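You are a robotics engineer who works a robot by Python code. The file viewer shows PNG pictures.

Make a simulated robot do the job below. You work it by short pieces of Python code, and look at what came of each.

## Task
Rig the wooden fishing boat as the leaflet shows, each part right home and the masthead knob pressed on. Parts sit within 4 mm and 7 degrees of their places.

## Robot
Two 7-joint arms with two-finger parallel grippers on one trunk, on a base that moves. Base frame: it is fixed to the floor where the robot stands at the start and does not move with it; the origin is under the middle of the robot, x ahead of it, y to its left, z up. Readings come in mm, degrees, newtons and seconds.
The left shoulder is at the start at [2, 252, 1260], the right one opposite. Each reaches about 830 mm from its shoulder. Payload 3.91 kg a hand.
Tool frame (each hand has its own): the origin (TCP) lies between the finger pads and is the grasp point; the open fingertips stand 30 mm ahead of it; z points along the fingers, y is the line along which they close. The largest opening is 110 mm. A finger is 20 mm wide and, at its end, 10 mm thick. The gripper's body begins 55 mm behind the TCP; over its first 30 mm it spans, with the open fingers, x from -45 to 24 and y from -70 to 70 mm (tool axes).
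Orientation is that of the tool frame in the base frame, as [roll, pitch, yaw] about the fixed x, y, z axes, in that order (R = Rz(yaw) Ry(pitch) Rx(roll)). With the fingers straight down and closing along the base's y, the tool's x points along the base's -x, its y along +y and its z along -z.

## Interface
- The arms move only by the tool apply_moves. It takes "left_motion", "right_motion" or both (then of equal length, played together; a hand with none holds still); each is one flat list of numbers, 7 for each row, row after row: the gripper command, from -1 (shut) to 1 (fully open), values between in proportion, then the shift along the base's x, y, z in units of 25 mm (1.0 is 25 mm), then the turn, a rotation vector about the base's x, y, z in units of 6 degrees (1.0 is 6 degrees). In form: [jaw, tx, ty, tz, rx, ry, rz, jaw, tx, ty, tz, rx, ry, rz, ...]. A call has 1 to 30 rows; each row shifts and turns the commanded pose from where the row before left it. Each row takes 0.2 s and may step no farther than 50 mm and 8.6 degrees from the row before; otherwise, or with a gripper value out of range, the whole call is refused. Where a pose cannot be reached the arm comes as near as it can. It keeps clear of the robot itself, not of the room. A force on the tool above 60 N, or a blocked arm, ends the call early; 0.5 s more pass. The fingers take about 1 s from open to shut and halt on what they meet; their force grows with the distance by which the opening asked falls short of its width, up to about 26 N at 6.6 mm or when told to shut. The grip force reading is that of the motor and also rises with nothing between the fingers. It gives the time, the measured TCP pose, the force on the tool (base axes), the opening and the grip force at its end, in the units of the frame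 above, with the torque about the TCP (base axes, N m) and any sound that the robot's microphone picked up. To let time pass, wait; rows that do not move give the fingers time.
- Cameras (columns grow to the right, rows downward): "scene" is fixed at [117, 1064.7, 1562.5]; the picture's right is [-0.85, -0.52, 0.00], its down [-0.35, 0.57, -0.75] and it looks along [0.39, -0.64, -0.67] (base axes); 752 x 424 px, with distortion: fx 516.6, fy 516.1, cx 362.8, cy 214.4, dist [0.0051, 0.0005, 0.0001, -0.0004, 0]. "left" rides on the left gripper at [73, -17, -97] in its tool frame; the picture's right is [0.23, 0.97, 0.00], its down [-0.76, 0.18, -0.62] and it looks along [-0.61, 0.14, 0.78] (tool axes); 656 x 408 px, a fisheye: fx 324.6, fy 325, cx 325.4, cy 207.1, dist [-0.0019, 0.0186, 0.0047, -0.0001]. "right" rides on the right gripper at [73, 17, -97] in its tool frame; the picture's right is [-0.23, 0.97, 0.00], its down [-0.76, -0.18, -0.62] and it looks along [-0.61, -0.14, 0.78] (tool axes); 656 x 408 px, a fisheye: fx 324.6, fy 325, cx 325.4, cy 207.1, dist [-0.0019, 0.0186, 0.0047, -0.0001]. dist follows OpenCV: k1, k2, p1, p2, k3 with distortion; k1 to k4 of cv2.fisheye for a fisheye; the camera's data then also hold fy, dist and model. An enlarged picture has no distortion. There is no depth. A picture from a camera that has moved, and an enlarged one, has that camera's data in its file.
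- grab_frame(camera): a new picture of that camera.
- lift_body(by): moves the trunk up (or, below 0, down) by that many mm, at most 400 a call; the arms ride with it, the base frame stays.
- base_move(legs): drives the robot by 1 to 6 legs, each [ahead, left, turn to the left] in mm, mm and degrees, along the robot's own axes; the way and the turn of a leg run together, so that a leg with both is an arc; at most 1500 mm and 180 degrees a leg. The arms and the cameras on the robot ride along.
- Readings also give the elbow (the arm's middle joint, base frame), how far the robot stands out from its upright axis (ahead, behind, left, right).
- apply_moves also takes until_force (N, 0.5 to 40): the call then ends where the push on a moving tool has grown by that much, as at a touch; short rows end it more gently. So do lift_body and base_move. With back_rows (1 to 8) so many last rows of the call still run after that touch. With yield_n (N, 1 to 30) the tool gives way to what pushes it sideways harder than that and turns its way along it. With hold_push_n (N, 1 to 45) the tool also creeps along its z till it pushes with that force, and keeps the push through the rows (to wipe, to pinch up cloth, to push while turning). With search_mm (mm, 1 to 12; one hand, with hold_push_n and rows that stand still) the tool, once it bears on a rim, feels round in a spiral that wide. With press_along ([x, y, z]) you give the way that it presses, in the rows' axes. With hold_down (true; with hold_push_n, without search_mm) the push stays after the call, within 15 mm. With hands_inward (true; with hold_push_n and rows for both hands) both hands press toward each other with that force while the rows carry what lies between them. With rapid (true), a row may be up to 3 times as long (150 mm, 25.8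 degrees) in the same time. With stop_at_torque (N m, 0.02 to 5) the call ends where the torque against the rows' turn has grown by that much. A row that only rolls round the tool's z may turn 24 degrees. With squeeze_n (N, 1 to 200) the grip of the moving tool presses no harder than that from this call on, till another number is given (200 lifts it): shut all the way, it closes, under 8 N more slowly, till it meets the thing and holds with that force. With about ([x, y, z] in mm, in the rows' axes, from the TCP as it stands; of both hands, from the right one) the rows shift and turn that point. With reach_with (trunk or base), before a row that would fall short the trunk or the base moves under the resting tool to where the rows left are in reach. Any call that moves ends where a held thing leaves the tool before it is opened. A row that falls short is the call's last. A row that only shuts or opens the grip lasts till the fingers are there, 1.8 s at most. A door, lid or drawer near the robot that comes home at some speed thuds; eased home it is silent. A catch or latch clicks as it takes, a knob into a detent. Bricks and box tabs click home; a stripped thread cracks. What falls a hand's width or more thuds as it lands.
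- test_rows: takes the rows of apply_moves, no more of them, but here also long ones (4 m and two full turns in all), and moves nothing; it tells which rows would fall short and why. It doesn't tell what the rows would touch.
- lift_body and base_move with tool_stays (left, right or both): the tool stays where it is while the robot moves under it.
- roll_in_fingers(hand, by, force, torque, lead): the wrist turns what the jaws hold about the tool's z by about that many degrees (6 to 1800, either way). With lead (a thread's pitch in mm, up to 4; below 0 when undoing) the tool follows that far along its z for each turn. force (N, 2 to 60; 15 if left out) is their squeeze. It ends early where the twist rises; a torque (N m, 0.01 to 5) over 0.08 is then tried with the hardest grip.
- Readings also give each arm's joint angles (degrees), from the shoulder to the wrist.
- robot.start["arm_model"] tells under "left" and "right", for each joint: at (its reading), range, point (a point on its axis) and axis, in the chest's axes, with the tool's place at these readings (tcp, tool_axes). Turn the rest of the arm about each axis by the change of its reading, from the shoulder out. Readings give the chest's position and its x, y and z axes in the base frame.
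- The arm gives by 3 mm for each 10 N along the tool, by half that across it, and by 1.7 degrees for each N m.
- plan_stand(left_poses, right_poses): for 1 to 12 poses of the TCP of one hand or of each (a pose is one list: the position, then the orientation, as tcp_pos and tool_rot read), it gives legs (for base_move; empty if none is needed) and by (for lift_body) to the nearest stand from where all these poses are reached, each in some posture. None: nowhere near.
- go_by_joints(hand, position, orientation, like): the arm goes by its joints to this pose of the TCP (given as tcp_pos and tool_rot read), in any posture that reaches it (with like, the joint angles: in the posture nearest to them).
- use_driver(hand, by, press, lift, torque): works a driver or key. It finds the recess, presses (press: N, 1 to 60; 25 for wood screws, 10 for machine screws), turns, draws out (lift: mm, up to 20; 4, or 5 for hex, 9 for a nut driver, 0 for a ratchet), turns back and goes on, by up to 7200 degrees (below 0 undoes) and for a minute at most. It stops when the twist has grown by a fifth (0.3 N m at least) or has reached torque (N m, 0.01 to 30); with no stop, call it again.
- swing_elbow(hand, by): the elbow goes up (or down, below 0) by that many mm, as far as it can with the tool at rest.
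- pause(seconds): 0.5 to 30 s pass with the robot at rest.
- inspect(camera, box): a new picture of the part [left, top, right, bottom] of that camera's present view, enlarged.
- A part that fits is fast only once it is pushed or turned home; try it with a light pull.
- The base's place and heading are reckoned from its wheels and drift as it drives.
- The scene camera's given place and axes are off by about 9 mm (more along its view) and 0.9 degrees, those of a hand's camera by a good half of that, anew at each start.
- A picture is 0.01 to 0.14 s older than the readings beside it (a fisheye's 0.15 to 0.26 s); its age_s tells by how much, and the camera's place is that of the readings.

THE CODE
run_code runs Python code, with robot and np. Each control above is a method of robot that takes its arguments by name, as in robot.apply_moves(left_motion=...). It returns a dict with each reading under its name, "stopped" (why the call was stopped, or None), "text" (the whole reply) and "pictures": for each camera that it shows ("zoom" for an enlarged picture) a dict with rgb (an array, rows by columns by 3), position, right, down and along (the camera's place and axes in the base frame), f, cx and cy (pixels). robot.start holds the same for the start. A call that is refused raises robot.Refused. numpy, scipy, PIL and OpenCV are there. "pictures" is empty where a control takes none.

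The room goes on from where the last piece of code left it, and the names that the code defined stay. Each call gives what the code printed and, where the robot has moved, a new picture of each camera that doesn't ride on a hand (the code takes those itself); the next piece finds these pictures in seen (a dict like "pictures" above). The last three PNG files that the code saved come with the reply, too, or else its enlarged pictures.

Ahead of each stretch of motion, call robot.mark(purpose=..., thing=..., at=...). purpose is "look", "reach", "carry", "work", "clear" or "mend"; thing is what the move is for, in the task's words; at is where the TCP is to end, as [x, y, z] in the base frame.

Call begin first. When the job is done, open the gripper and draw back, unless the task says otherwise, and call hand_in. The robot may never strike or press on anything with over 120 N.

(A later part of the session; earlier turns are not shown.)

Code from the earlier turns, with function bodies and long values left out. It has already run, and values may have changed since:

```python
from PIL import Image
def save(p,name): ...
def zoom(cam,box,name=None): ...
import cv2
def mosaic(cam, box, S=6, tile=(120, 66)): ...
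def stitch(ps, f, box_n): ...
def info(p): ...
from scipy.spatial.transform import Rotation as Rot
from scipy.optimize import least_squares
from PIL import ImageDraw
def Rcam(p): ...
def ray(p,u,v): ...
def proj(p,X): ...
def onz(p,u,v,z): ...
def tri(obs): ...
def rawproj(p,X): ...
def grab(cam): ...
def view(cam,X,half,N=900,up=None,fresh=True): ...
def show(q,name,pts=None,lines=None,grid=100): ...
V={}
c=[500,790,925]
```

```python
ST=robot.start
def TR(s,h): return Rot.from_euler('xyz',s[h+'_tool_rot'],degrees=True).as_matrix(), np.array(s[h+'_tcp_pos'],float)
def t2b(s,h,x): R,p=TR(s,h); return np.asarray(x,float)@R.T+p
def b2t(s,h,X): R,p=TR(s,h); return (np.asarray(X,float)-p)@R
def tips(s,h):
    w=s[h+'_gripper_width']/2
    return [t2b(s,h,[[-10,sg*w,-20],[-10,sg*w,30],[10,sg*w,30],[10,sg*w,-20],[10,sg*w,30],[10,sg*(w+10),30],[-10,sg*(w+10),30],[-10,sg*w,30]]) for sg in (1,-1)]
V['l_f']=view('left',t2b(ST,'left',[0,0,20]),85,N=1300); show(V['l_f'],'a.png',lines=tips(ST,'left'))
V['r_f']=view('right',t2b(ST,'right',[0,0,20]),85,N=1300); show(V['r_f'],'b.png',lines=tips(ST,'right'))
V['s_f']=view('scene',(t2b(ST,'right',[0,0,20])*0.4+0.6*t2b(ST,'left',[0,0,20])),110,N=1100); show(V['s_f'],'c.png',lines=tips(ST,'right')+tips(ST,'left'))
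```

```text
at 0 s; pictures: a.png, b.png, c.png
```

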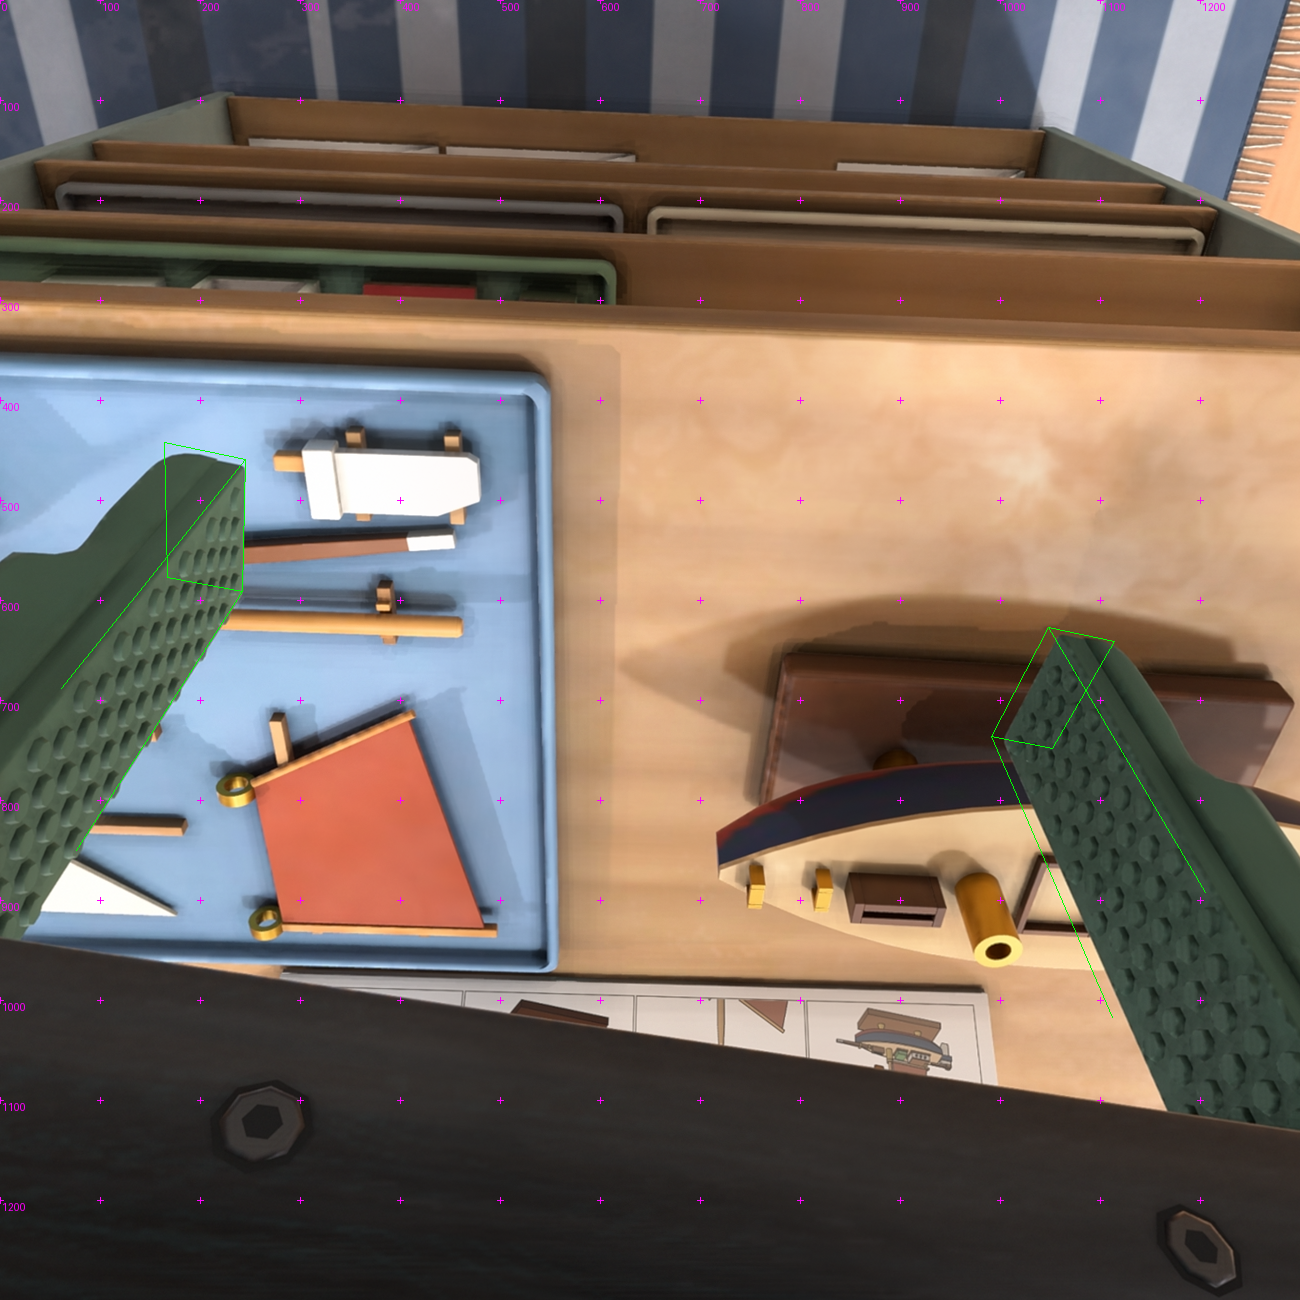

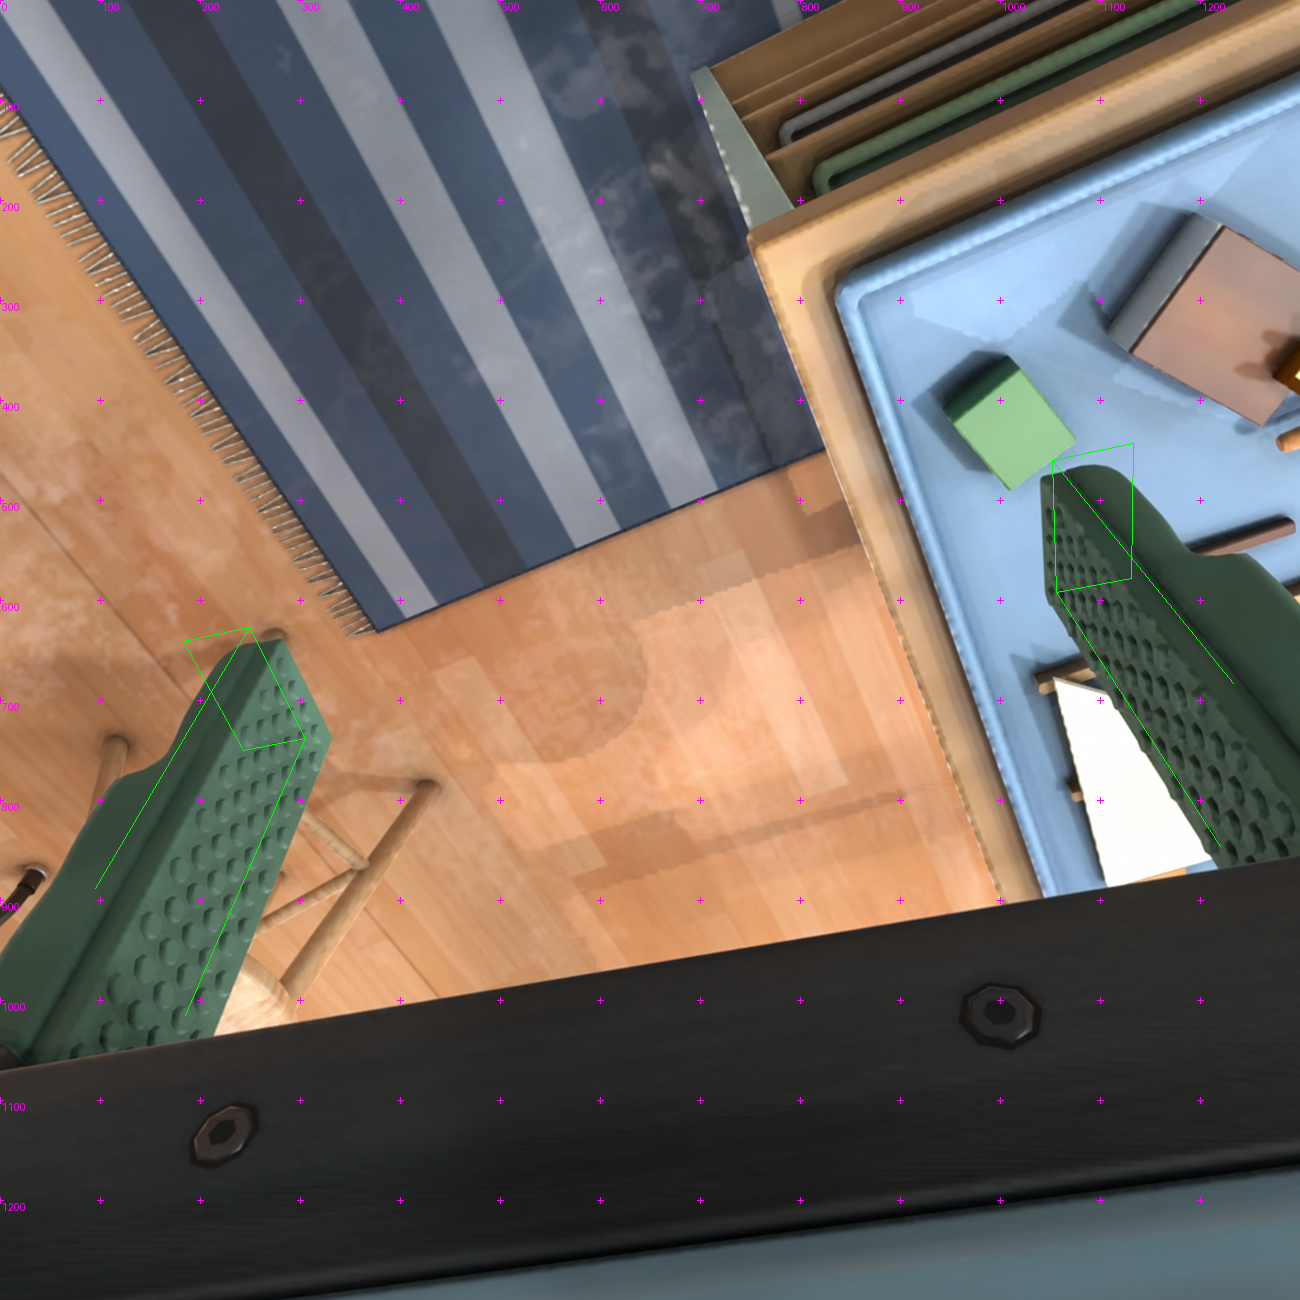

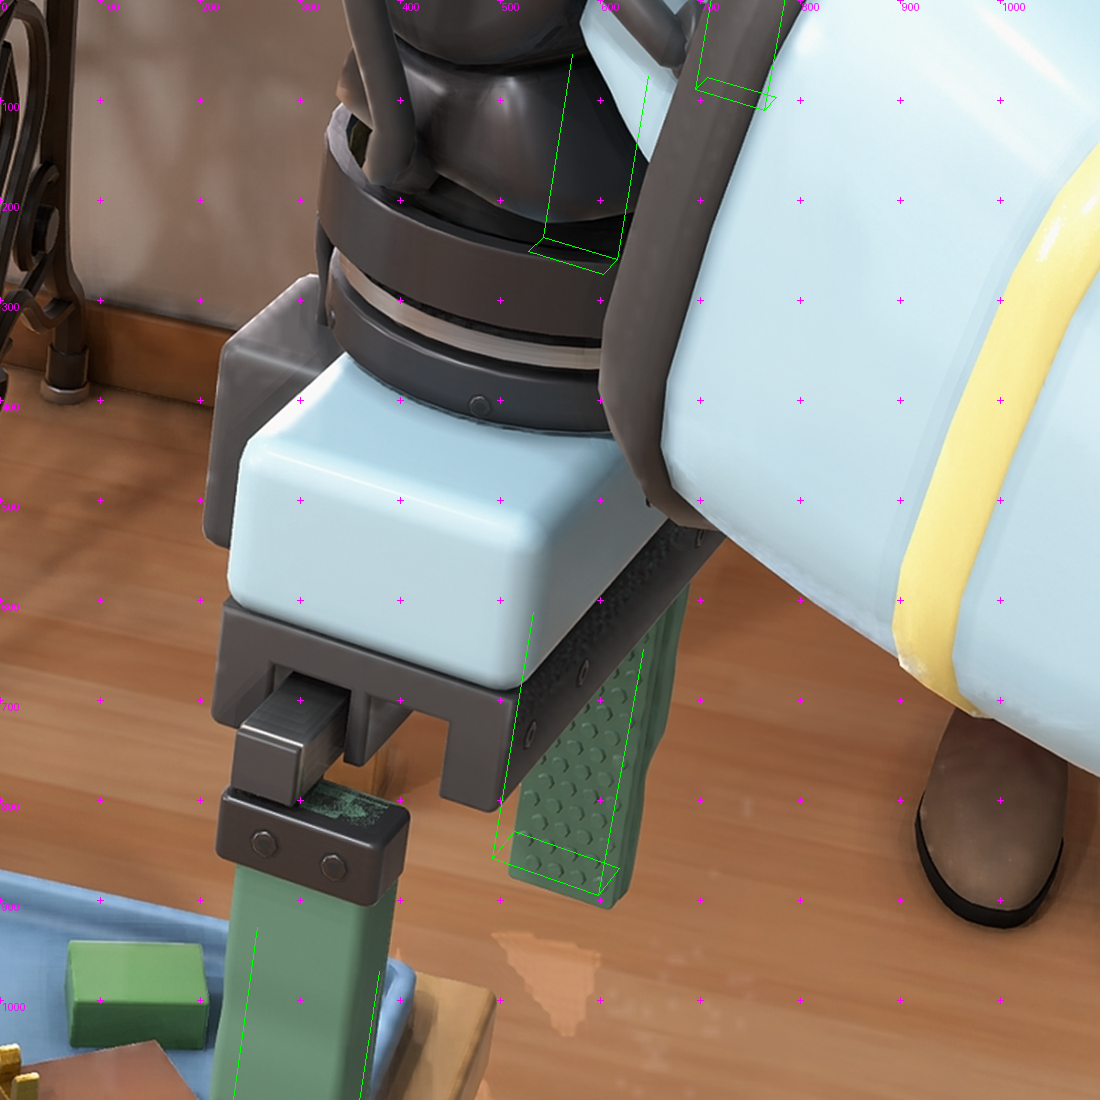

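```python
OBS={}  # name -> list of (viewname,u,v,sigma_px)
KNOWN=[] # (viewname,u,v,X,sigma_mm)
def ob(name,*a,s=2.0):
    OBS.setdefault(name,[])
    for i in range(0,len(a),3): OBS[name].append((a[i],a[i+1],a[i+2],s))
S,L,R='s_tray1','l_tray1','r_tray1'
ob('rh1',S,644,417,L,328,352,R,383,347);ob('rh2',S,788,449,L,307,209,R,408,197);ob('rh3',S,773,487,L,370,207,R,456,195);ob('rh4',S,626,454,L,387,351,R,428,343)
ob('bw1',S,495,548,L,535,412,R,472,401);ob('bw2',S,524,552,L,529,383,R,474,372);ob('bw3',S,504,625,L,629,372,R,546,355);ob('bw4',S,471,621,L,634,400,R,543,383)
ob('bh1',S,588,242,R,92,500);ob('bh2',S,625,246,R,92,463)
ob('mb1',S,182,206,L,251,791,R,91,869);ob('mb2',S,174,223,L,279,791,R,122,866)
S,L,R='s_tray2','l_tray2','r_tray2'
ob('cA',S,372,404,L,459,589,R,437,595);ob('cB',S,624,353,L,247,419,R,254,445);ob('cC',L,331,286,R,404,277);ob('cD',S,457,530,L,556,462,R,575,437)
ob('p1',S,518,558,L,525,390);ob('p2',S,583,545,L,469,345);ob('p3',S,646,531,L,413,300)
ob('H1',S,513,229,L,162,557,R,33,650);ob('H2',S,679,231,L,63,432);ob('H3',S,688,308,L,137,386,R,75,439);ob('H4',S,518,306,L,236,514,R,155,575)
ob('t1',S,226,284,L,377,738);ob('t2',S,200,323,L,438,738);ob('knob',S,50,573,R,670,686)
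S,L,R='s_main','l_main','r_main'
ob('clew',S,40,611,L,820,709,R,644,592);ob('peak',S,687,682,L,639,219,R,643,143)
ob('be1',S,0,622,L,852,733,R,667,601);ob('be2',S,21,626,L,850,713,R,665,587);ob('jtack',S,347,186,L,146,650)
ob('jb21',S,562,272,L,150,478,R,116,581);ob('jb22',S,583,277,L,146,461,R,115,566);ob('jb11',S,812,329,R,129,346);ob('jb12',S,834,333,R,129,324)
ob('ringG',S,659,385,L,255,367,R,274,405);ob('ringB',S,280,292,L,330,665,R,244,739)
ob('jhead','s_jib',694,342,'l_tray2',279,876,'r_jib',181,446)
S,L='s_bow','l_bow'
ob('step',S,327,528,L,645,549,s=1)
ob('js1',S,469,366,L,357,505);ob('js2',S,529,381,L,367,467);ob('js3',S,431,516,L,549,470)
ob('sl1',S,479,387,L,380,494);ob('sl2',S,498,392,L,383,481);ob('sl3',S,414,509,L,525,484);ob('sl4',S,395,503,L,521,497)
ob('ha1',S,579,234,L,145,483);ob('ha2',S,650,249,L,152,436);ob('ha3',S,637,270,L,181,436);ob('ha4',S,566,254,L,174,483)
ob('hb1',S,505,338,L,283,485);ob('hb2',S,578,356,L,293,438);ob('hb3',S,564,378,L,322,438);ob('hb4',S,491,359,L,312,485)
ob('sf1',S,175,698,L,677,513);ob('sf2',S,401,777,L,735,374)
S,L='s_stern','l_stern'
ob('tr1',S,347,558,L,547,478);ob('tr2',S,413,588,L,580,421);ob('tr3',S,309,729,L,717,421);ob('tr4',S,243,698,L,684,474);ob('dk',S,524,640,L,628,329)
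for vn,h,lst in [('l_f','left',[(1001,739,-10,55),(1055,635,10,55),(243,592,-10,-55),(246,462,10,-55)]),('r_f','right',[(1046,593,-10,55),(1040,476,10,55),(332,739,-10,-55),(284,640,10,-55)]),('s_f','left',[(508,876,-10,-55),(613,911,10,-55)])]:
    for u,v,x,y in lst: KNOWN.append((vn,u,v,t2b(ST,h,[x*0.97,y,29.8]),0.5))
LEVEL=[['rh1','rh2','rh3','rh4'],['mb1','mb2','jb21','jb22','jb11','jb12'],['cA','cB','cC','cD'],['H1','H2','H3','H4'],['p1','p2','p3'],['js1','js2','js3','sl1','sl2','sl3','sl4'],['ha1','ha2','ha3','ha4','hb1','hb2','hb3','hb4'],['tr1','tr2','tr3','tr4'],['jhead','jtack'],['clew','peak'],['ringG','ringB'],['sf1','sf2'],['bh1','bh2']]
CAL={c:np.zeros(6) for c in ('scene','left','right')}
POSE={}  # pose id -> small correction (world frame about the camera)
def pid(q): return (q['cam'],)+tuple(np.round(q['position'],1)) if q['cam']!='scene' else None
def cor(q,cal=None,pose=None):
    cal=CAL if cal is None else cal; pose=POSE if pose is None else pose
    c=cal[q['cam']]; Rr=Rcam(q.get('raw',q)); dR=Rr@Rot.from_rotvec(np.radians(c[3:])).as_matrix()@Rr.T
    o=np.array(q['position'])+Rr@c[:3]
    e=pose.get(pid(q))
    if e is not None: o=o+e[:3]; dR=Rot.from_rotvec(np.radians(e[3:])).as_matrix()@dR
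    p=dict(q); p.update(position=o,right=dR@q['right'],down=dR@q['down'],along=dR@q['along']); return p
def BA(verbose=True,sp=(0.3,0.05)):
    global PT
    names=[n for n in OBS if len(OBS[n])>1]; cams=list(CAL)
    vs=sorted({o[0] for n in names for o in OBS[n]}|{k[0] for k in KNOWN})
    pids=sorted({pid(V[v]) for v in vs if pid(V[v])})
    X0=[tri([(cor(V[v]),u,w) for v,u,w,s in OBS[n]])[0] for n in names]
    x0=np.r_[np.concatenate([CAL[c] for c in cams]),np.concatenate([POSE.get(p,np.zeros(6)) for p in pids]),np.ravel(X0)]
    idx={n:i for i,n in enumerate(names)}; k0=18+6*len(pids)
    byv={v:[(idx[n],u,w,s) for n in names for vv,u,w,s in OBS[n] if vv==v] for v in vs}
    byv={v:np.array(a) for v,a in byv.items() if a}
    def un(x): return {c:x[6*i:6*i+6] for i,c in enumerate(cams)},{p:x[18+6*i:24+6*i] for i,p in enumerate(pids)},x[k0:].reshape(-1,3)
    def res(x):
        cal,pose,X=un(x); q={v:cor(V[v],cal,pose) for v in vs}; r=[]
        for v,a in byv.items(): r.append(((proj(q[v],X[a[:,0].astype(int)])-a[:,1:3])/a[:,3:4]).ravel())
        for v,u,w,P,s in KNOWN: r.append((proj(q[v],P)-[u,w])*np.linalg.norm(P-q[v]['position'])/q[v]['f']/s)
        for g in LEVEL:
            z=X[[idx[n] for n in g],2]; r.append((z-z.mean())/0.15)
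        for c in cams: r.append(cal[c]/(np.array([6,6,10,.6,.6,.6]) if c=='scene' else np.array([3,3,5,.35,.35,.35])))
        for p in pids: r.append(pose[p]/np.repeat(sp,3))
        return np.concatenate(r)
    s=least_squares(res,x0,loss='soft_l1',f_scale=2.0)
    cal,pose,X=un(s.x); CAL.update(cal); POSE.update(pose); PT=dict(zip(names,X))
    if verbose:
        C=np.linalg.inv(s.jac.T@s.jac); sd=np.sqrt(np.diag(C))
        for i,c in enumerate(cams): print(c,np.round(CAL[c],2),'sd',np.round(sd[6*i:6*i+6],2))
        print('rms',np.sqrt(np.mean(s.fun**2)),'pt sd',np.round(sd[k0:].reshape(-1,3).mean(0),2))
        for n in names:
            e=[np.round(proj(cor(V[v]),PT[n])-[u,w],0).tolist() for v,u,w,_ in OBS[n]]
            if verbose>1 or np.abs(e).max()>4: print(n,np.round(PT[n],1),e)
        for v,u,w,P,_ in KNOWN: print(v,np.round(proj(cor(V[v]),P)-[u,w],1),end='; ')
np.set_printoptions(suppress=True,precision=2,linewidth=150)
BA(2)
```

```text
scene [ 8.96 -2.98 -5.87  0.02 -0.93  0.26] sd [1.79 1.89 3.44 0.14 0.14 0.13]
left [-1.31 -0.61  1.42 -0.01  0.2   0.25] sd [0.56 0.57 0.61 0.16 0.15 0.1 ]
right [-2.13  1.84 -8.29  0.56  0.08  0.56] sd [0.53 0.67 0.7  0.2  0.13 0.1 ]
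rms 0.8723066439844414 pt sd [1.3  1.08 1.39]
rh1 [457.4 357.5 841.2] [[0.0, -2.0], [2.0, -0.0], [-1.0, -0.0]]
rh2 [427.8 351.6 841.2] [[0.0, 1.0], [-2.0, -1.0], [1.0, 1.0]]
rh3 [425.5 363.3 841.2] [[-2.0, 2.0], [-3.0, -1.0], [1.0, 1.0]]
rh4 [455.3 368.9 841.2] [[-0.0, -2.0], [2.0, -0.0], [-1.0, -1.0]]
bw1 [469.3 397.  831.3] [[-1.0, -1.0], [0.0, -1.0], [-0.0, -0.0]]
bw2 [463.4 395.2 831. ] [[1.0, 1.0], [-1.0, 0.0], [0.0, 1.0]]
bw3 [457.5 414.4 830.7] [[-1.0, -1.0], [-0.0, -2.0], [0.0, 0.0]]
bw4 [463.7 416.3 830.5] [[-0.0, -2.0], [2.0, -1.0], [-1.0, -0.0]]
bh1 [497.  308.2 832.9] [[1.0, 0.0], [0.0, 1.0]]
bh2 [489.7 305.4 832.9] [[1.0, 1.0], [-0.0, 1.0]]
mb1 [578.2 340.  830.4] [[1.0, 1.0], [-2.0, 0.0], [3.0, 1.0]]
mb2 [576.8 346.5 830.5] [[-2.0, 2.0], [-3.0, 1.0], [-1.0, -2.0]]
cA [527.2 192.7 846.4] [[1.0, -0.0], [1.0, 1.0], [-0.0, -1.0]]
cB [491.6 150.1 846.4] [[-1.0, -1.0], [-1.0, 0.0], [1.0, -1.0]]
cC [458.8 177.7 846.4] [[1.0, -1.0], [-1.0, 1.0]]
cD [493.8 220.2 846.4] [[0.0, -1.0], [1.0, 0.0], [-0.0, -0.0]]
p1 [485.1 209.6 835.6] [[-0.0, 0.0], [-0.0, 0.0]]
p2 [475.9 199.  835.6] [[-0.0, -0.0], [0.0, -0.0]]
p3 [467.  188.3 835.6] [[0.0, -0.0], [0.0, 0.0]]
H1 [536.  111.3 837.2] [[-0.0, 0.0], [-1.0, 0.0], [1.0, 0.0]]
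H2 [505.6  93.4 837.2] [[-2.0, 1.0], [-1.0, -1.0]]
H3 [492.  117.3 837.2] [[-1.0, -1.0], [1.0, -0.0], [-1.0, -1.0]]
H4 [522.1 134.9 837.2] [[3.0, -1.0], [2.0, 1.0], [0.0, 1.0]]
t1 [582.1 153.4 831.2] [[-0.0, -0.0], [0.0, -0.0]]
t2 [579.1 169.7 831.9] [[1.0, 1.0], [-1.0, 2.0]]
knob [562.  261.3 835.1] [[-0.0, -0.0], [-0.0, -0.0]]
clew [692.5 461.7 835.6] [[-2.0, 0.0], [-0.0, -1.0], [-2.0, -2.0]]
peak [559.6 406.9 835.5] [[0.0, -2.0], [-0.0, 1.0], [2.0, -2.0]]
be1 [696.  470.2 837.8] [[-0.0, -1.0], [1.0, -1.0], [-0.0, -0.0]]
be2 [691.5 468.5 836.8] [[0.0, 1.0], [-1.0, 2.0], [-0.0, -1.0]]
jtack [718.8 300.5 838. ] [[22.0, -6.0], [10.0, 5.0]]
jb21 [664.1 299.2 830.5] [[1.0, 1.0], [1.0, -2.0], [0.0, 3.0]]
jb22 [659.3 298.  830.4] [[0.0, 0.0], [-1.0, -0.0], [1.0, 1.0]]
jb11 [602.7 287.5 830.5] [[-0.0, 0.0], [-0.0, 0.0]]
jb12 [597.5 286.2 830.5] [[0.0, 1.0], [-0.0, 0.0]]
ringG [619.5 326.  834.1] [[0.0, -0.0], [-1.0, -1.0], [2.0, 1.0]]
ringB [714.3 343.6 834.2] [[-1.0, 2.0], [-1.0, 1.0], [-1.0, -2.0]]
jhead [622.  122.7 838.1] [[-2.0, 1.0], [1.0, -2.0], [-3.0, -0.0]]
step [525.7 658.6 955.2] [[0.0, 1.0], [-0.0, 1.0]]
js1 [539.9 604.9 938.9] [[1.0, -2.0], [2.0, 1.0]]
js2 [528.8 602.7 938.9] [[0.0, 0.0], [0.0, 0.0]]
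js3 [522.9 638.  939. ] [[-1.0, 8.0], [-9.0, -1.0]]
sl1 [535.5 608.1 938.9] [[-0.0, -1.0], [1.0, -1.0]]
sl2 [531.9 607.4 938.9] [[0.0, -1.0], [1.0, -0.0]]
sl3 [527.4 636.6 938.9] [[-0.0, -1.0], [0.0, -1.0]]
sl4 [531.1 637.2 938.9] [[-1.0, -1.0], [0.0, -2.0]]
ha1 [547.8 563.8 932. ] [[1.0, -1.0], [1.0, 1.0]]
ha2 [534.6 561.  932.1] [[-0.0, 2.0], [-1.0, 0.0]]
ha3 [533.4 566.5 932.1] [[-0.0, 2.0], [-1.0, -0.0]]
ha4 [546.7 569.3 932.1] [[0.0, -1.0], [1.0, 0.0]]
hb1 [543.5 591.3 932. ] [[0.0, -2.0], [1.0, 0.0]]
hb2 [529.9 588.6 932.1] [[-0.0, 0.0], [-0.0, -1.0]]
hb3 [528.7 594.2 932.1] [[-1.0, 0.0], [-1.0, -1.0]]
hb4 [542.3 596.9 932.1] [[-0.0, -1.0], [1.0, -0.0]]
sf1 [543.4 682.7 925.9] [[0.0, -0.0], [0.0, 1.0]]
sf2 [501.2 675.9 925.9] [[-0.0, 0.0], [-0.0, -1.0]]
tr1 [507.5 822.7 922.6] [[0.0, 0.0], [-0.0, 0.0]]
tr2 [491.3 820.2 922.6] [[1.0, 1.0], [-1.0, 1.0]]
tr3 [485.9 856.6 922.6] [[0.0, 1.0], [-0.0, 1.0]]
tr4 [501.8 859.1 922.6] [[0.0, -0.0], [0.0, 1.0]]
dk [465.9 815.7 922. ] [[-1.0, -1.0], [0.0, -1.0]]
l_f [-1.1 -0.5]; l_f [ 1.5 -3.7]; l_f [0.2 3.2]; l_f [0.2 3.3]; r_f [-1.1  1.7]; r_f [-0.8 -2.5]; r_f [1.9 1.3]; r_f [-0.9 -1.7]; s_f [ 2.1 -0.5]; s_f [-0.3 -0.4];
at 0 s; pictures: none, as the robot has not moved
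```

```python
del OBS['js3']; LEVEL[5].remove('js3'); LEVEL.remove(['jhead','jtack'])
BA(1); print()
for n in ['jhead','jtack','step','ringG','ringB','clew','peak','be1','knob']: print(n,PT[n])
def P(v,u,w,z): return onz(cor(V[v]),u,w,z)
def height(v,top,u,w):
    # z of pixel (u,w) on the vertical through top
    o,d=ray(cor(V[v]),u,w); t=np.dot(top[:2]-o[:2],d[:2])/np.dot(d[:2],d[:2]); return o[2]+t*d[2]
print('floor',height('s_tray2',PT['cD'],454,620),height('s_tray2',PT['H4'],517,361),height('s_main',PT['jb11'],812,353),height('s_tray1',PT['bw4'],471,638))
print('deck',height('s_bow',PT['ha3'],640,319),height('s_bow',PT['hb3'],565,424),'trunk bottom',height('s_stern',PT['tr3'],325,772))
bx=PT['step']-(PT['tr3']+PT['tr4'])/2; bx[2]=0; bx/=np.linalg.norm(bx); print(bx,np.degrees(np.arctan2(bx[1],bx[0])))
RB=np.array([bx,np.cross([0,0,1],bx),[0,0,1]]).T; OB=np.r_[PT['step'][:2],PT['dk'][2]]
def inB(X): return (np.asarray(X)-OB)@RB
for n in PT:
    if PT[n][2]>900: print(n,inB(PT[n]))
zf=PT['sf1'][2]
for u,w in [(660,32),(831,95),(748,210),(576,144),(665,48),(812,104),(742,194),(593,137),(536,167),(742,248),(584,468),(375,381),(541,186),(723,257),(579,451),(392,374)]: print('frame',inB(P('s_stern',u,w,zf)))
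for u,w in [(355,584),(386,598),(306,704),(275,689)]: print('rudder slot',inB(P('s_stern',u,w,PT['tr1'][2])))
for u,w in [(295,529),(358,527),(269,529),(385,527)]: print('step',inB(P('s_bow',u,w,PT['step'][2])))
```

```text
scene [ 6.43 -1.09 -7.29  0.09 -0.76  0.05] sd [1.78 1.86 3.43 0.14 0.14 0.13]
left [-0.99 -0.1   1.4   0.2   0.11  0.14] sd [0.56 0.56 0.61 0.16 0.15 0.1 ]
right [-1.7   1.71 -8.33  0.52 -0.05  0.42] sd [0.53 0.67 0.7  0.2  0.13 0.1 ]
rms 0.47928725244054454 pt sd [1.29 1.05 1.39]
l_f [-1.4  0.7]; l_f [ 1.2 -2.8]; l_f [0.4 2.7]; l_f [0.6 2.7]; r_f [-1.1  2.7]; r_f [-0.7 -1.4]; r_f [1.9 0.7]; r_f [-0.8 -2.3]; s_f [ 3.  -0.2]; s_f [0.3 0.2]; 
jhead [620.86 122.33 839.27]
jtack [731.36 292.74 825.35]
step [525.82 658.81 953.28]
ringG [619.29 325.22 833.07]
ringB [714.   342.96 833.15]
clew [692.2  461.17 834.14]
peak [559.35 406.17 834.04]
be1 [695.88 469.71 836.1 ]
knob [561.6  260.43 834.55]
floor 823.4466632197274 822.9400683276857 822.7094125962374 824.1575417279234
deck 918.7151972562892 919.1517326417804 trunk bottom 903.872638836297
[ 0.16 -0.99  0.  ] -80.8436076926383
step [ 0.    0.   33.64]
js1 [55.54  5.52 17.15]
js2 [55.94 -5.79 17.21]
sl1 [51.67  1.68 17.19]
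sl2 [51.8  -1.97 17.19]
sl3 [22.2  -1.82 17.21]
sl4 [22.17  1.85 17.21]
ha1 [97.43  6.69 10.65]
ha2 [98.1  -6.86 10.73]
ha3 [92.51 -7.11 10.74]
ha4 [91.84  6.44 10.68]
hb1 [69.54  6.69 10.65]
hb2 [70.1  -7.16 10.71]
hb3 [64.36 -7.39 10.72]
hb4 [63.81  6.46 10.67]
sf1 [-20.96  21.15   4.19]
sf2 [-20.91 -21.6    4.24]
tr1 [-165.18    7.88    0.43]
tr2 [-165.33   -8.52    0.45]
tr3 [-202.15   -8.04    0.43]
tr4 [-202.17    8.04    0.41]
dk [-164.91  -34.38    0.  ]
frame [-21.25  20.92   4.19]
frame [-21.03 -21.75   4.19]
frame [-55.53 -21.65   4.19]
frame [-55.87  20.92   4.19]
frame [-24.71  17.53   4.19]
frame [-24.9  -19.32   4.19]
frame [-52.38 -18.32   4.19]
frame [-52.66  18.61   4.19]
frame [-64.94  25.38   4.19]
frame [-64.74 -25.66   4.19]
frame [-126.82  -25.5     4.19]
frame [-127.62   25.34    4.19]
frame [-68.89  21.61   4.19]
frame [-68.49 -23.29   4.19]
frame [-123.72  -22.36    4.19]
frame [-124.54   23.11    4.19]
rudder slot [-169.6     2.97    0.43]
rudder slot [-169.53   -4.57    0.43]
rudder slot [-197.59   -4.08    0.43]
rudder slot [-197.58    3.49    0.43]
step [-2.19  4.83 33.64]
step [ 2.29 -4.45 33.64]
step [-3.88  8.76 33.64]
step [ 4.04 -8.51 33.64]
at 0 s; pictures: none, as the robot has not moved
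```

```python
V['s_leg']=view('scene',[100,250,450],560,N=1100); 
g=[[[x,y,0] for y in (-400,1000)] for x in range(-200,500,100)]+[[[x,y,0] for x in (-200,400)] for y in range(-400,1001,200)]
show(cor(V['s_leg']),'a.png',lines=g)
V['s_all']=view('scene',[600,520,820],560,N=1100); show(cor(V['s_all']),'b.png')
def ortho(q,z,x0,x1,y0,y1,s):
    xs=np.arange(x1,x0,-1/s); ys=np.arange(y1,y0,-1/s)
    Y,X=np.meshgrid(ys,xs); m=proj(q,np.stack([X,Y,np.full_like(X,z)],-1)).astype(np.float32)
    im=Image.fromarray(cv2.remap(q['rgb'],m[...,0],m[...,1],cv2.INTER_LINEAR)); d=ImageDraw.Draw(im)
    st=100 if s<2.5 else 20
    for x in range(int(np.ceil(x0/st))*st,int(x1),st):
        d.text((0,(x1-x)*s),str(x),fill=(255,0,255))
        for y in range(int(np.ceil(y0/st))*st,int(y1),st):
            u,v=(y1-y)*s,(x1-x)*s; d.line([u-3,v,u+3,v],fill=(255,0,255)); d.line([u,v-3,u,v+3],fill=(255,0,255))
    for y in range(int(np.ceil(y0/st))*st,int(y1),st): d.text(((y1-y)*s,0),str(y),fill=(255,0,255))
    return im
ortho(cor(V['s_all']),820,200,1000,-50,1150,1.1).save('c.png')
```

```text
at 0 s; pictures: a.png, b.png, c.png
```

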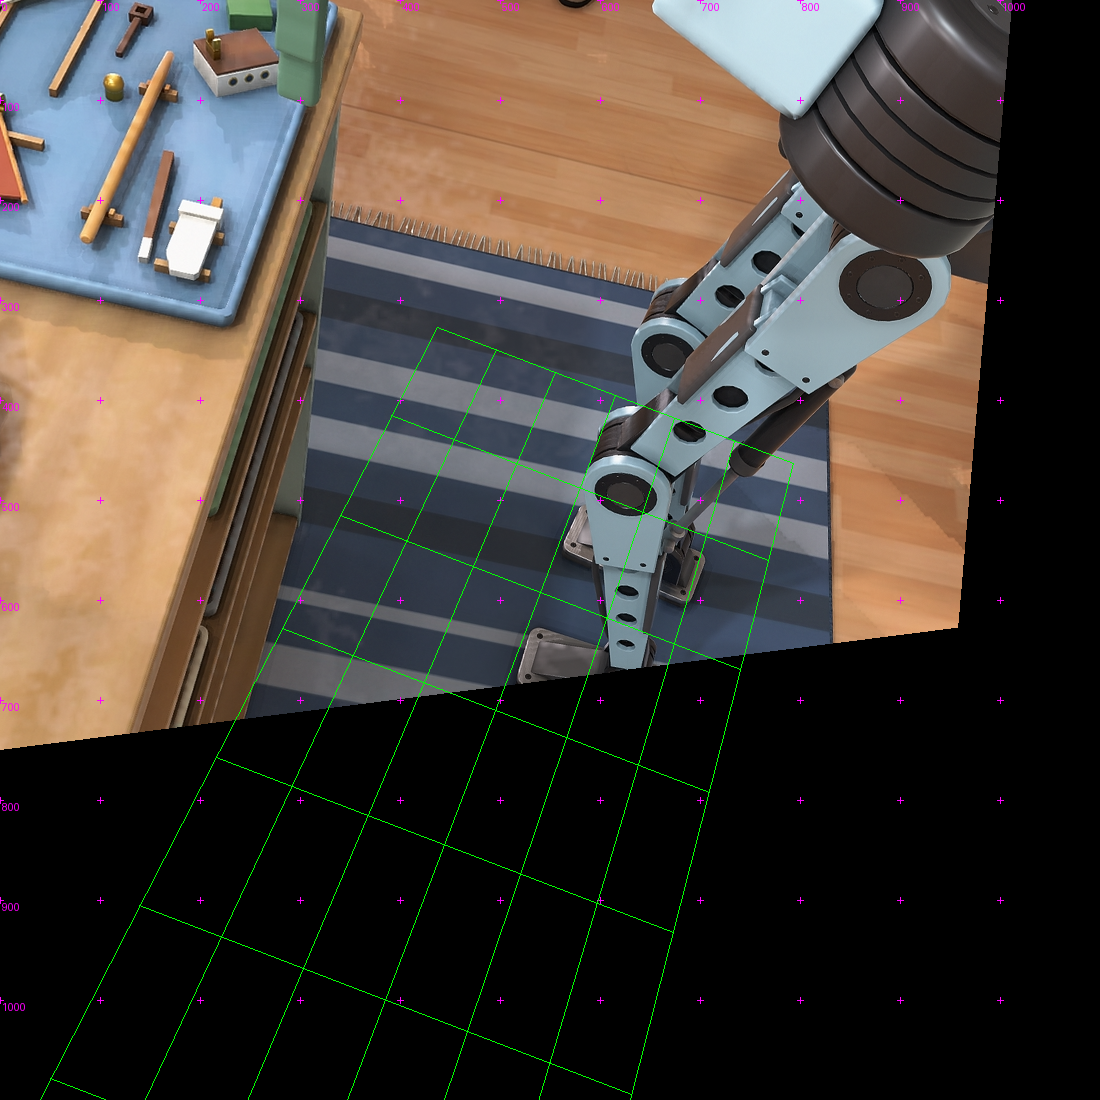

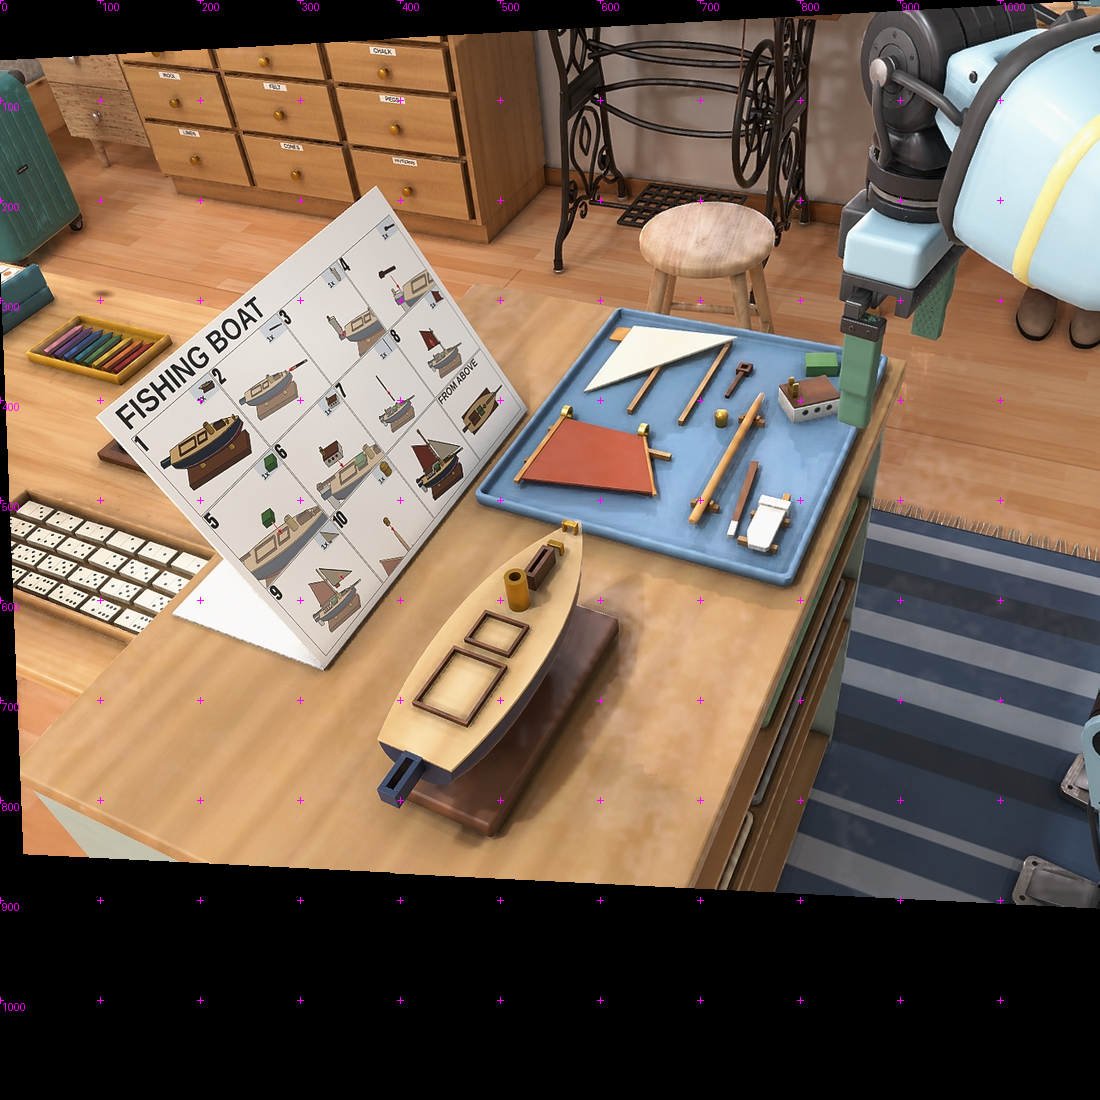

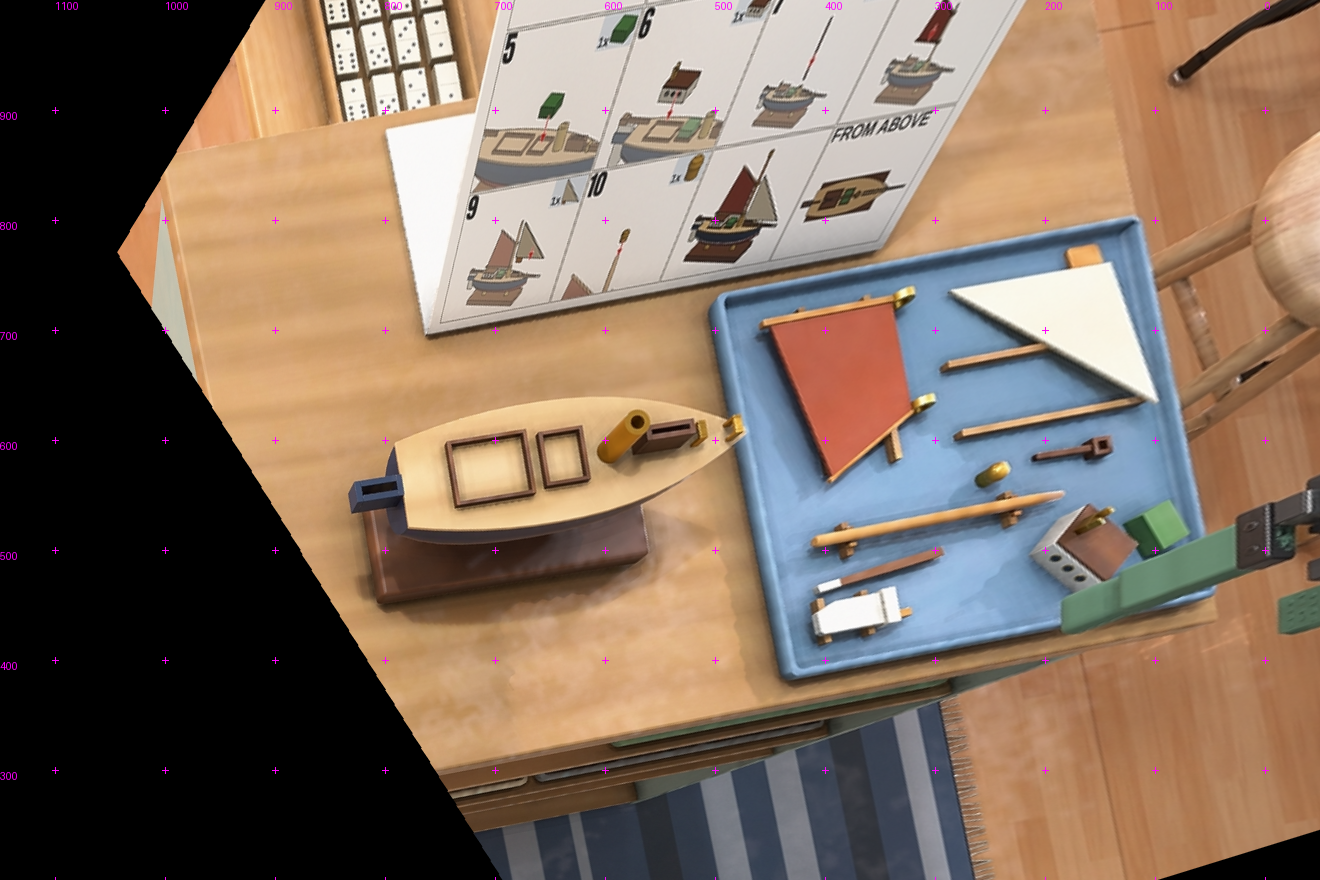

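```python
def ony(q,u,w,y):
    o,d=ray(q,u,w); return o+d*(y-o[1])/d[1]
q=cor(V['s_leg'])
for y in (140,170,200): print('knee c',ony(q,625,497,y),'front',ony(q,585,490,y))
print('foot',onz(q,520,675,15),onz(q,532,630,15),onz(q,563,548,15))
AM=ST['arm_model']
def unit(v): v=np.asarray(v,float); return v/np.linalg.norm(v)
def rv(v): return Rot.from_rotvec(v).as_matrix()
def rax(a,deg): return rv(unit(a)*np.radians(deg))
def _rod(a,t):
    K=np.array([[0,-a[2],a[1]],[a[2],0,-a[0]],[-a[1],a[0],0]]); return np.eye(3)+np.sin(t)*K+(1-np.cos(t))*K@K
ARM={h:dict(q0=np.array(AM[h]['at']),rng=np.array(AM[h]['range']),P=np.array(AM[h]['point']),A=np.array([unit(a) for a in AM[h]['axis']]),tcp=np.array(AM[h]['tcp']),T=Rot.from_matrix(np.array(AM[h]['tool_axes']).T).as_matrix()) for h in AM}
def fk(h,q):
    m=ARM[h]; R=np.eye(3); t=np.zeros(3); Ps=[];As=[]
    for i in range(7):
        Ps.append(R@m['P'][i]+t); As.append(R@m['A'][i])
        Ri=_rod(m['A'][i],np.radians(q[i]-m['q0'][i])); t=t+R@(m['P'][i]-Ri@m['P'][i]); R=R@Ri
    return R@m['T'],R@m['tcp']+t,np.array(Ps),np.array(As)
def ik(h,Rt,pt,q,it=60,qref=None):
    m=ARM[h]; q=np.array(q,float); mid=m['rng'].mean(1); hw=(m['rng'][:,1]-m['rng'][:,0])/2
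    for k in range(it):
        R,p,Ps,As=fk(h,q)
        e=np.r_[(pt-p)/200,Rot.from_matrix(Rt@R.T).as_rotvec()]
        J=np.r_[np.cross(As,p-Ps).T/200,As.T]
        Ji=J.T@np.linalg.inv(J@J.T+2e-3*np.eye(6))
        x=(q-mid)/hw; g=-0.25*x**7*(k<it-8)
        N=np.eye(7)-np.linalg.pinv(J)@J
        dq=Ji@e+N@g; dq*=min(1,0.35/np.abs(dq).max()) if np.abs(dq).max()>0 else 1
        q=np.clip(q+np.degrees(dq),m['rng'][:,0],m['rng'][:,1])
    R,p,Ps,As=fk(h,q)
    return q,np.linalg.norm(pt-p)+np.degrees(np.linalg.norm(Rot.from_matrix(Rt@R.T).as_rotvec())),np.min(hw-np.abs(q-mid)),Ps
def Rt(z,x):
    z=unit(z); x=np.asarray(x,float); x=unit(x-z*(x@z)); return np.array([x,np.cross(z,x),z]).T
Z=np.array([0,0,1.]); U=unit([0.982,0.189,0]); W_=np.cross(Z,U)
print(np.array(ST['chest axes']),ST['chest position'])
Rc0=np.array(ST['chest axes']).T; R,p,_,_=fk('left',ST['left_joint angles']); print(Rc0@p+ST['chest position'])
def lean(d,deg,camfront=True):
    """fingers tilted from straight down toward horizontal d; camera on the upper (d) side if camfront"""
    d=unit(d); a=np.radians(deg); z=d*np.sin(a)-Z*np.cos(a); x=d*np.cos(a)+Z*np.sin(a); return Rt(z,x if camfront else -x)
def B(x): return OB+RB@np.asarray(x,float)
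F=RB[:,0]; PORT=RB[:,1]
def tp(R,tip): return (R,np.asarray(tip,float)-25*R[:,2])
bs=unit([0.29,-0.96,0]); cab=unit((PT['cA']-PT['cB'])*[1,1,0]); hs=unit((PT['H4']-PT['H1'])*[1,1,0])
def flatB(d,xs): return Rt(d,xs)
HO=U*580+W_*200+Z*1030
KP={'left':[
 ('bs pick',*tp(lean(bs,30),[473,372,827])),('bs put',*tp(lean(-F,30),B([170,0,4]))),('bs home',*tp(lean(-F,30),B([124,0,4]))),
 ('rud take',*tp(Rt(unit(U-0.5*W_),W_),HO)),('rud put',*tp(lean(-F,0),B([-184,0,75]))),('rud home',*tp(lean(-F,0),B([-184,0,6]))),
 ('til pick',*tp(lean(-W_,0),[585,182,828])),('til put',*tp(lean(-F,0),B([-170,0,17]))),
 ('hatch pick',*tp(lean(hs,0),[514,114,832])),('hatch put',*tp(lean(-F,0),B([-38,0,9]))),
 ('cab pick',*tp(lean(cab,0),[493,185,835])),('cab put',*tp(lean(-F,0),B([-96,0,12]))),
 ('mast pick',*tp(lean(W_,30),[512,360,835])),('mast put',*tp(Rt(U*.87-Z*.5,-Z),B([0,0,105]))),('mast home',*tp(Rt(U*.87-Z*.5,-Z),B([0,0,60]))),
 ('main take',*tp(Rt(U*.77-W_*.64,-U),HO)),('main top',*tp(lean(F,40),B([-76,0,235+90]))),('main home',*tp(lean(F,40),B([-76,0,40+90]))),
 ('jib take',*tp(Rt(U*.8-W_*.6,-U),HO)),('jib put',*tp(lean(-F,37),B([75,0,70]))),
 ('knob pick',*tp(lean(U,20,False),[562,260,832])),('knob put',*tp(lean(U,20,False),B([0,0,245])))],
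 'right':[('rud pick',*tp(lean(-W_,0),[437,390,835])),('rud give',*tp(lean(-unit(U-0.5*W_),0),HO+U*40)),
 ('main pick',*tp(lean(U,20,False),[640,385,832])),('main give',*tp(lean(U,20,False),HO)),('jib pick',*tp(lean(U,25,False),[758,165,828])),('jib give',*tp(lean(U,25,False),HO+U*70-W_*30))]}
def chest(u,v,hd,dz=0):
    Rz=rax(Z,hd); return Rz@Rc0, U*u+W_*v+Rz@np.array([-17,-4,0])+Z*(1263+dz)
def evalstand(u,v,hd,dz=0,vb=True):
    Rc,pc=chest(u,v,hd,dz); worst=[]
    for h in KP:
        for n,R,p in KP[h]:
            best=None
            for d7 in (0,-120,120):
                q0=np.array([50,40,-50,90,60,-70,d7]); r=ik(h,Rc.T@R,Rc.T@(p-pc),q0,40)
                sc=r[2]-10*r[1]
                if best is None or sc>best[0]: best=(sc,r)
            q,e,mg,Ps=best[1]; worst.append((round(best[0]),n))
            if vb: print(f'{h[0]} {n:11s} err {e:5.1f} margin {mg:5.1f}',np.round(q))
    return sorted(worst)[:5]
print(evalstand(170,190,11))
```

```text
knee c [ 53.92 140.   434.77] front [ 96.81 140.   421.4 ]
knee c [ 55.71 170.   471.52] front [ 97.21 170.   458.58]
knee c [ 57.49 200.   508.26] front [ 97.61 200.   495.75]
foot [ 86.66 145.8   15.  ] [92.82 73.02 15.  ] [ 92.68 -74.7   15.  ]
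[[ 0.99  0.   -0.12]
 [ 0.    1.    0.  ]
 [ 0.12  0.    0.99]] [-16.8, -0.2, 1263.2]
[ 309.58  467.04 1143.23]
l bs pick     err   0.0 margin  34.4 [ 24.  27. -38. 106.  53. -79. 138.]
l bs put      err   0.0 margin  20.3 [  93.   19. -112.   85.   76.  -95.  -23.]
l bs home     err   0.0 margin  20.3 [  93.   26. -110.   89.   73.  -95.  -26.]
l rud take    err   0.0 margin  18.3 [ -0.   9. -36. 126. -22. -27. -67.]
l rud put     err   0.0 margin  25.3 [ 78.  64. -71.  70.  82. -90. -87.]
l rud home    err   0.0 margin  32.0 [ 69.  61. -67.  66.  79. -83. -89.]
l til pick    err   0.0 margin   6.3 [ 61. -17. -69.  46.  44. -86. 148.]
l til put     err   0.0 margin  30.9 [ 70.  62. -68.  69.  79. -84. -86.]
l hatch pick  err   0.0 margin   4.5 [ 65. -19. -89.  57.  59. -83.   7.]
l hatch put   err   0.0 margin  30.9 [ 72.  57. -74.  87.  77. -84. -64.]
l cab pick    err   0.0 margin  19.4 [ 64.  -4. -88.  78.  57. -87. -59.]
l cab put     err   0.0 margin  31.0 [ 70.  60. -71.  81.  78. -84. -73.]
l mast pick   err   0.0 margin  20.0 [  80.    1. -111.   74.   73.  -95.  -10.]
l mast put    err   0.0 margin  14.7 [ 16.  70. -25. 129.  14. -53.  63.]
l mast home   err   0.0 margin  18.9 [ 11.  65. -25. 125.   8. -49.  62.]
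l main take   err   0.0 margin  19.0 [  9.  23. -39. 125.  -3. -22. 112.]
l main top    err   0.0 margin   6.6 [ 111.   60.  -84.   56.  128. -108.   98.]
l main home   err   0.0 margin  19.1 [ 72.  62. -57.  63. 115. -96.  89.]
l jib take    err   0.0 margin  18.5 [ -1.   8. -27. 125.  21. -26.  74.]
l jib put     err   0.0 margin  16.6 [ 104.   29. -118.   94.   78.  -98.  -27.]
l knob pick   err   0.0 margin  29.3 [ 64.   6. -89.  86.  38. -82.  83.]
l knob put    err   0.0 margin  23.2 [ 99.  66. -75. 108.  83. -92.  42.]
r rud pick    err   0.0 margin  17.1 [ 67.  -6. -93.  78.  60. -85.  -4.]
r rud give    err   0.0 margin  28.1 [ 97.   9. -93.  83.  91. -87. 101.]
r main pick   err   0.0 margin  15.4 [ 68.  -8. -85.  52.  43. -70.  66.]
r main give   err   0.0 margin  29.5 [ 99.  12. -97. 108.  70. -85.  97.]
r jib pick    err   0.0 margin  45.2 [ 64.  22. -76.  66.  43. -61.  49.]
r jib give    err   0.0 margin  29.7 [ 94.  17. -92. 101.  61. -85.  86.]
[(4, 'hatch pick'), (6, 'til pick'), (7, 'main top'), (15, 'main pick'), (15, 'mast put')]
at 0 s; pictures: none, as the robot has not moved
```

```python
import time
t=time.time()
for u,v,hd in [(200,170,0),(200,150,5),(200,130,11),(180,170,0),(180,200,-5),(215,160,5)]:
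    print(u,v,hd,evalstand(u,v,hd,vb=False),round(time.time()-t))
def pose6(R,p): return [float(x) for x in np.r_[p,Rot.from_matrix(R).as_euler('xyz',degrees=True)]]
sel=[k for k in KP['left'] if k[0] in('bs pick','bs put','rud put','rud home','til pick','til put','hatch pick','mast pick','mast home','main top','main home','knob put')]
print(robot.plan_stand(left_poses=[pose6(R,p) for n,R,p in sel],right_poses=[pose6(R,p) for n,R,p in KP['right']]))
```

```text
200 170 0 [(-174, 'main pick'), (2, 'main top'), (4, 'mast put'), (4, 'rud pick'), (7, 'jib take')] 3
200 150 5 [(2, 'main pick'), (2, 'main top'), (5, 'rud pick'), (8, 'rud take'), (9, 'jib take')] 6
200 130 11 [(2, 'main top'), (6, 'main pick'), (7, 'rud pick'), (10, 'rud take'), (11, 'jib take')] 9
180 170 0 [(-813, 'main pick'), (2, 'main top'), (3, 'rud pick'), (7, 'mast put'), (9, 'jib take')] 11
180 200 -5 [(-871, 'main pick'), (2, 'mast put'), (4, 'rud pick'), (7, 'mast home'), (9, 'jib take')] 14
215 160 5 [(3, 'main top'), (6, 'main pick'), (6, 'mast put'), (7, 'jib take'), (7, 'rud pick')] 16
{'stopped': None, 'text': 'legs: None\nby: None', 'legs': None, 'by': None, 'pictures': {}}
at 0 s; pictures: scene
```

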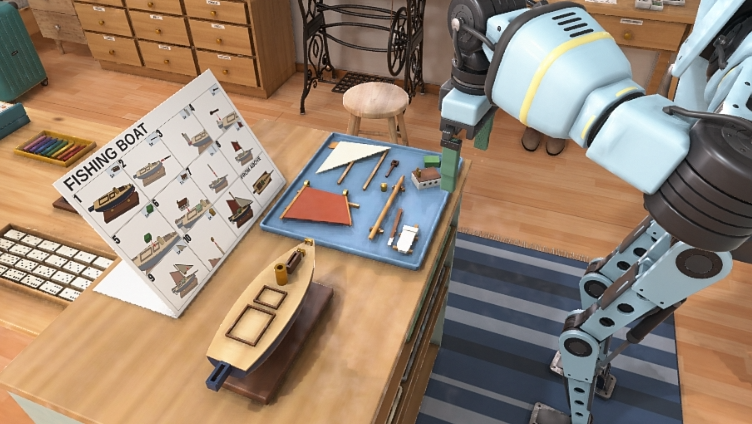

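```python
KD={k[0]:k for h in KP for k in KP[h]}
def ps(l=(),r=()):
    kw={}
    if l: kw['left_poses']=[pose6(*KD[n][1:]) for n in l]
    if r: kw['right_poses']=[pose6(*KD[n][1:]) for n in r]
    o=robot.plan_stand(**kw); print(l,r,o['legs'],o['by'],round(time.time()-t))
t=time.time()
ps(['rud home']); ps(['main top']); ps(['til pick','rud home']); ps(['hatch pick','rud home']); ps([],['main pick','jib pick','rud pick'])
ps(['til pick','hatch pick','rud home','main top','mast home','bs put'])
ps(['til pick','hatch pick','rud home','mast home','bs put'],['main pick','jib pick','rud pick'])
```

```text
['rud home'] () [[75.0, 225.0, 0.0]] -100.0 0
['main top'] () [[75.0, 375.0, 0.0]] 0.0 1
['til pick', 'rud home'] () [[75.0, 225.0, 0.0], [0.0, 0.0, -15.0]] -100.0 1
['hatch pick', 'rud home'] () [[75.0, 225.0, 0.0], [0.0, 0.0, -30.0]] 0.0 1
[] ['main pick', 'jib pick', 'rud pick'] [[75.0, 300.0, 0.0], [0.0, 0.0, 15.0]] -100.0 2
['til pick', 'hatch pick', 'rud home', 'main top', 'mast home', 'bs put'] () [[75.0, 225.0, 0.0], [0.0, 0.0, -30.0]] 0.0 2
['til pick', 'hatch pick', 'rud home', 'mast home', 'bs put'] ['main pick', 'jib pick', 'rud pick'] None None 2
at 0 s; pictures: scene
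```

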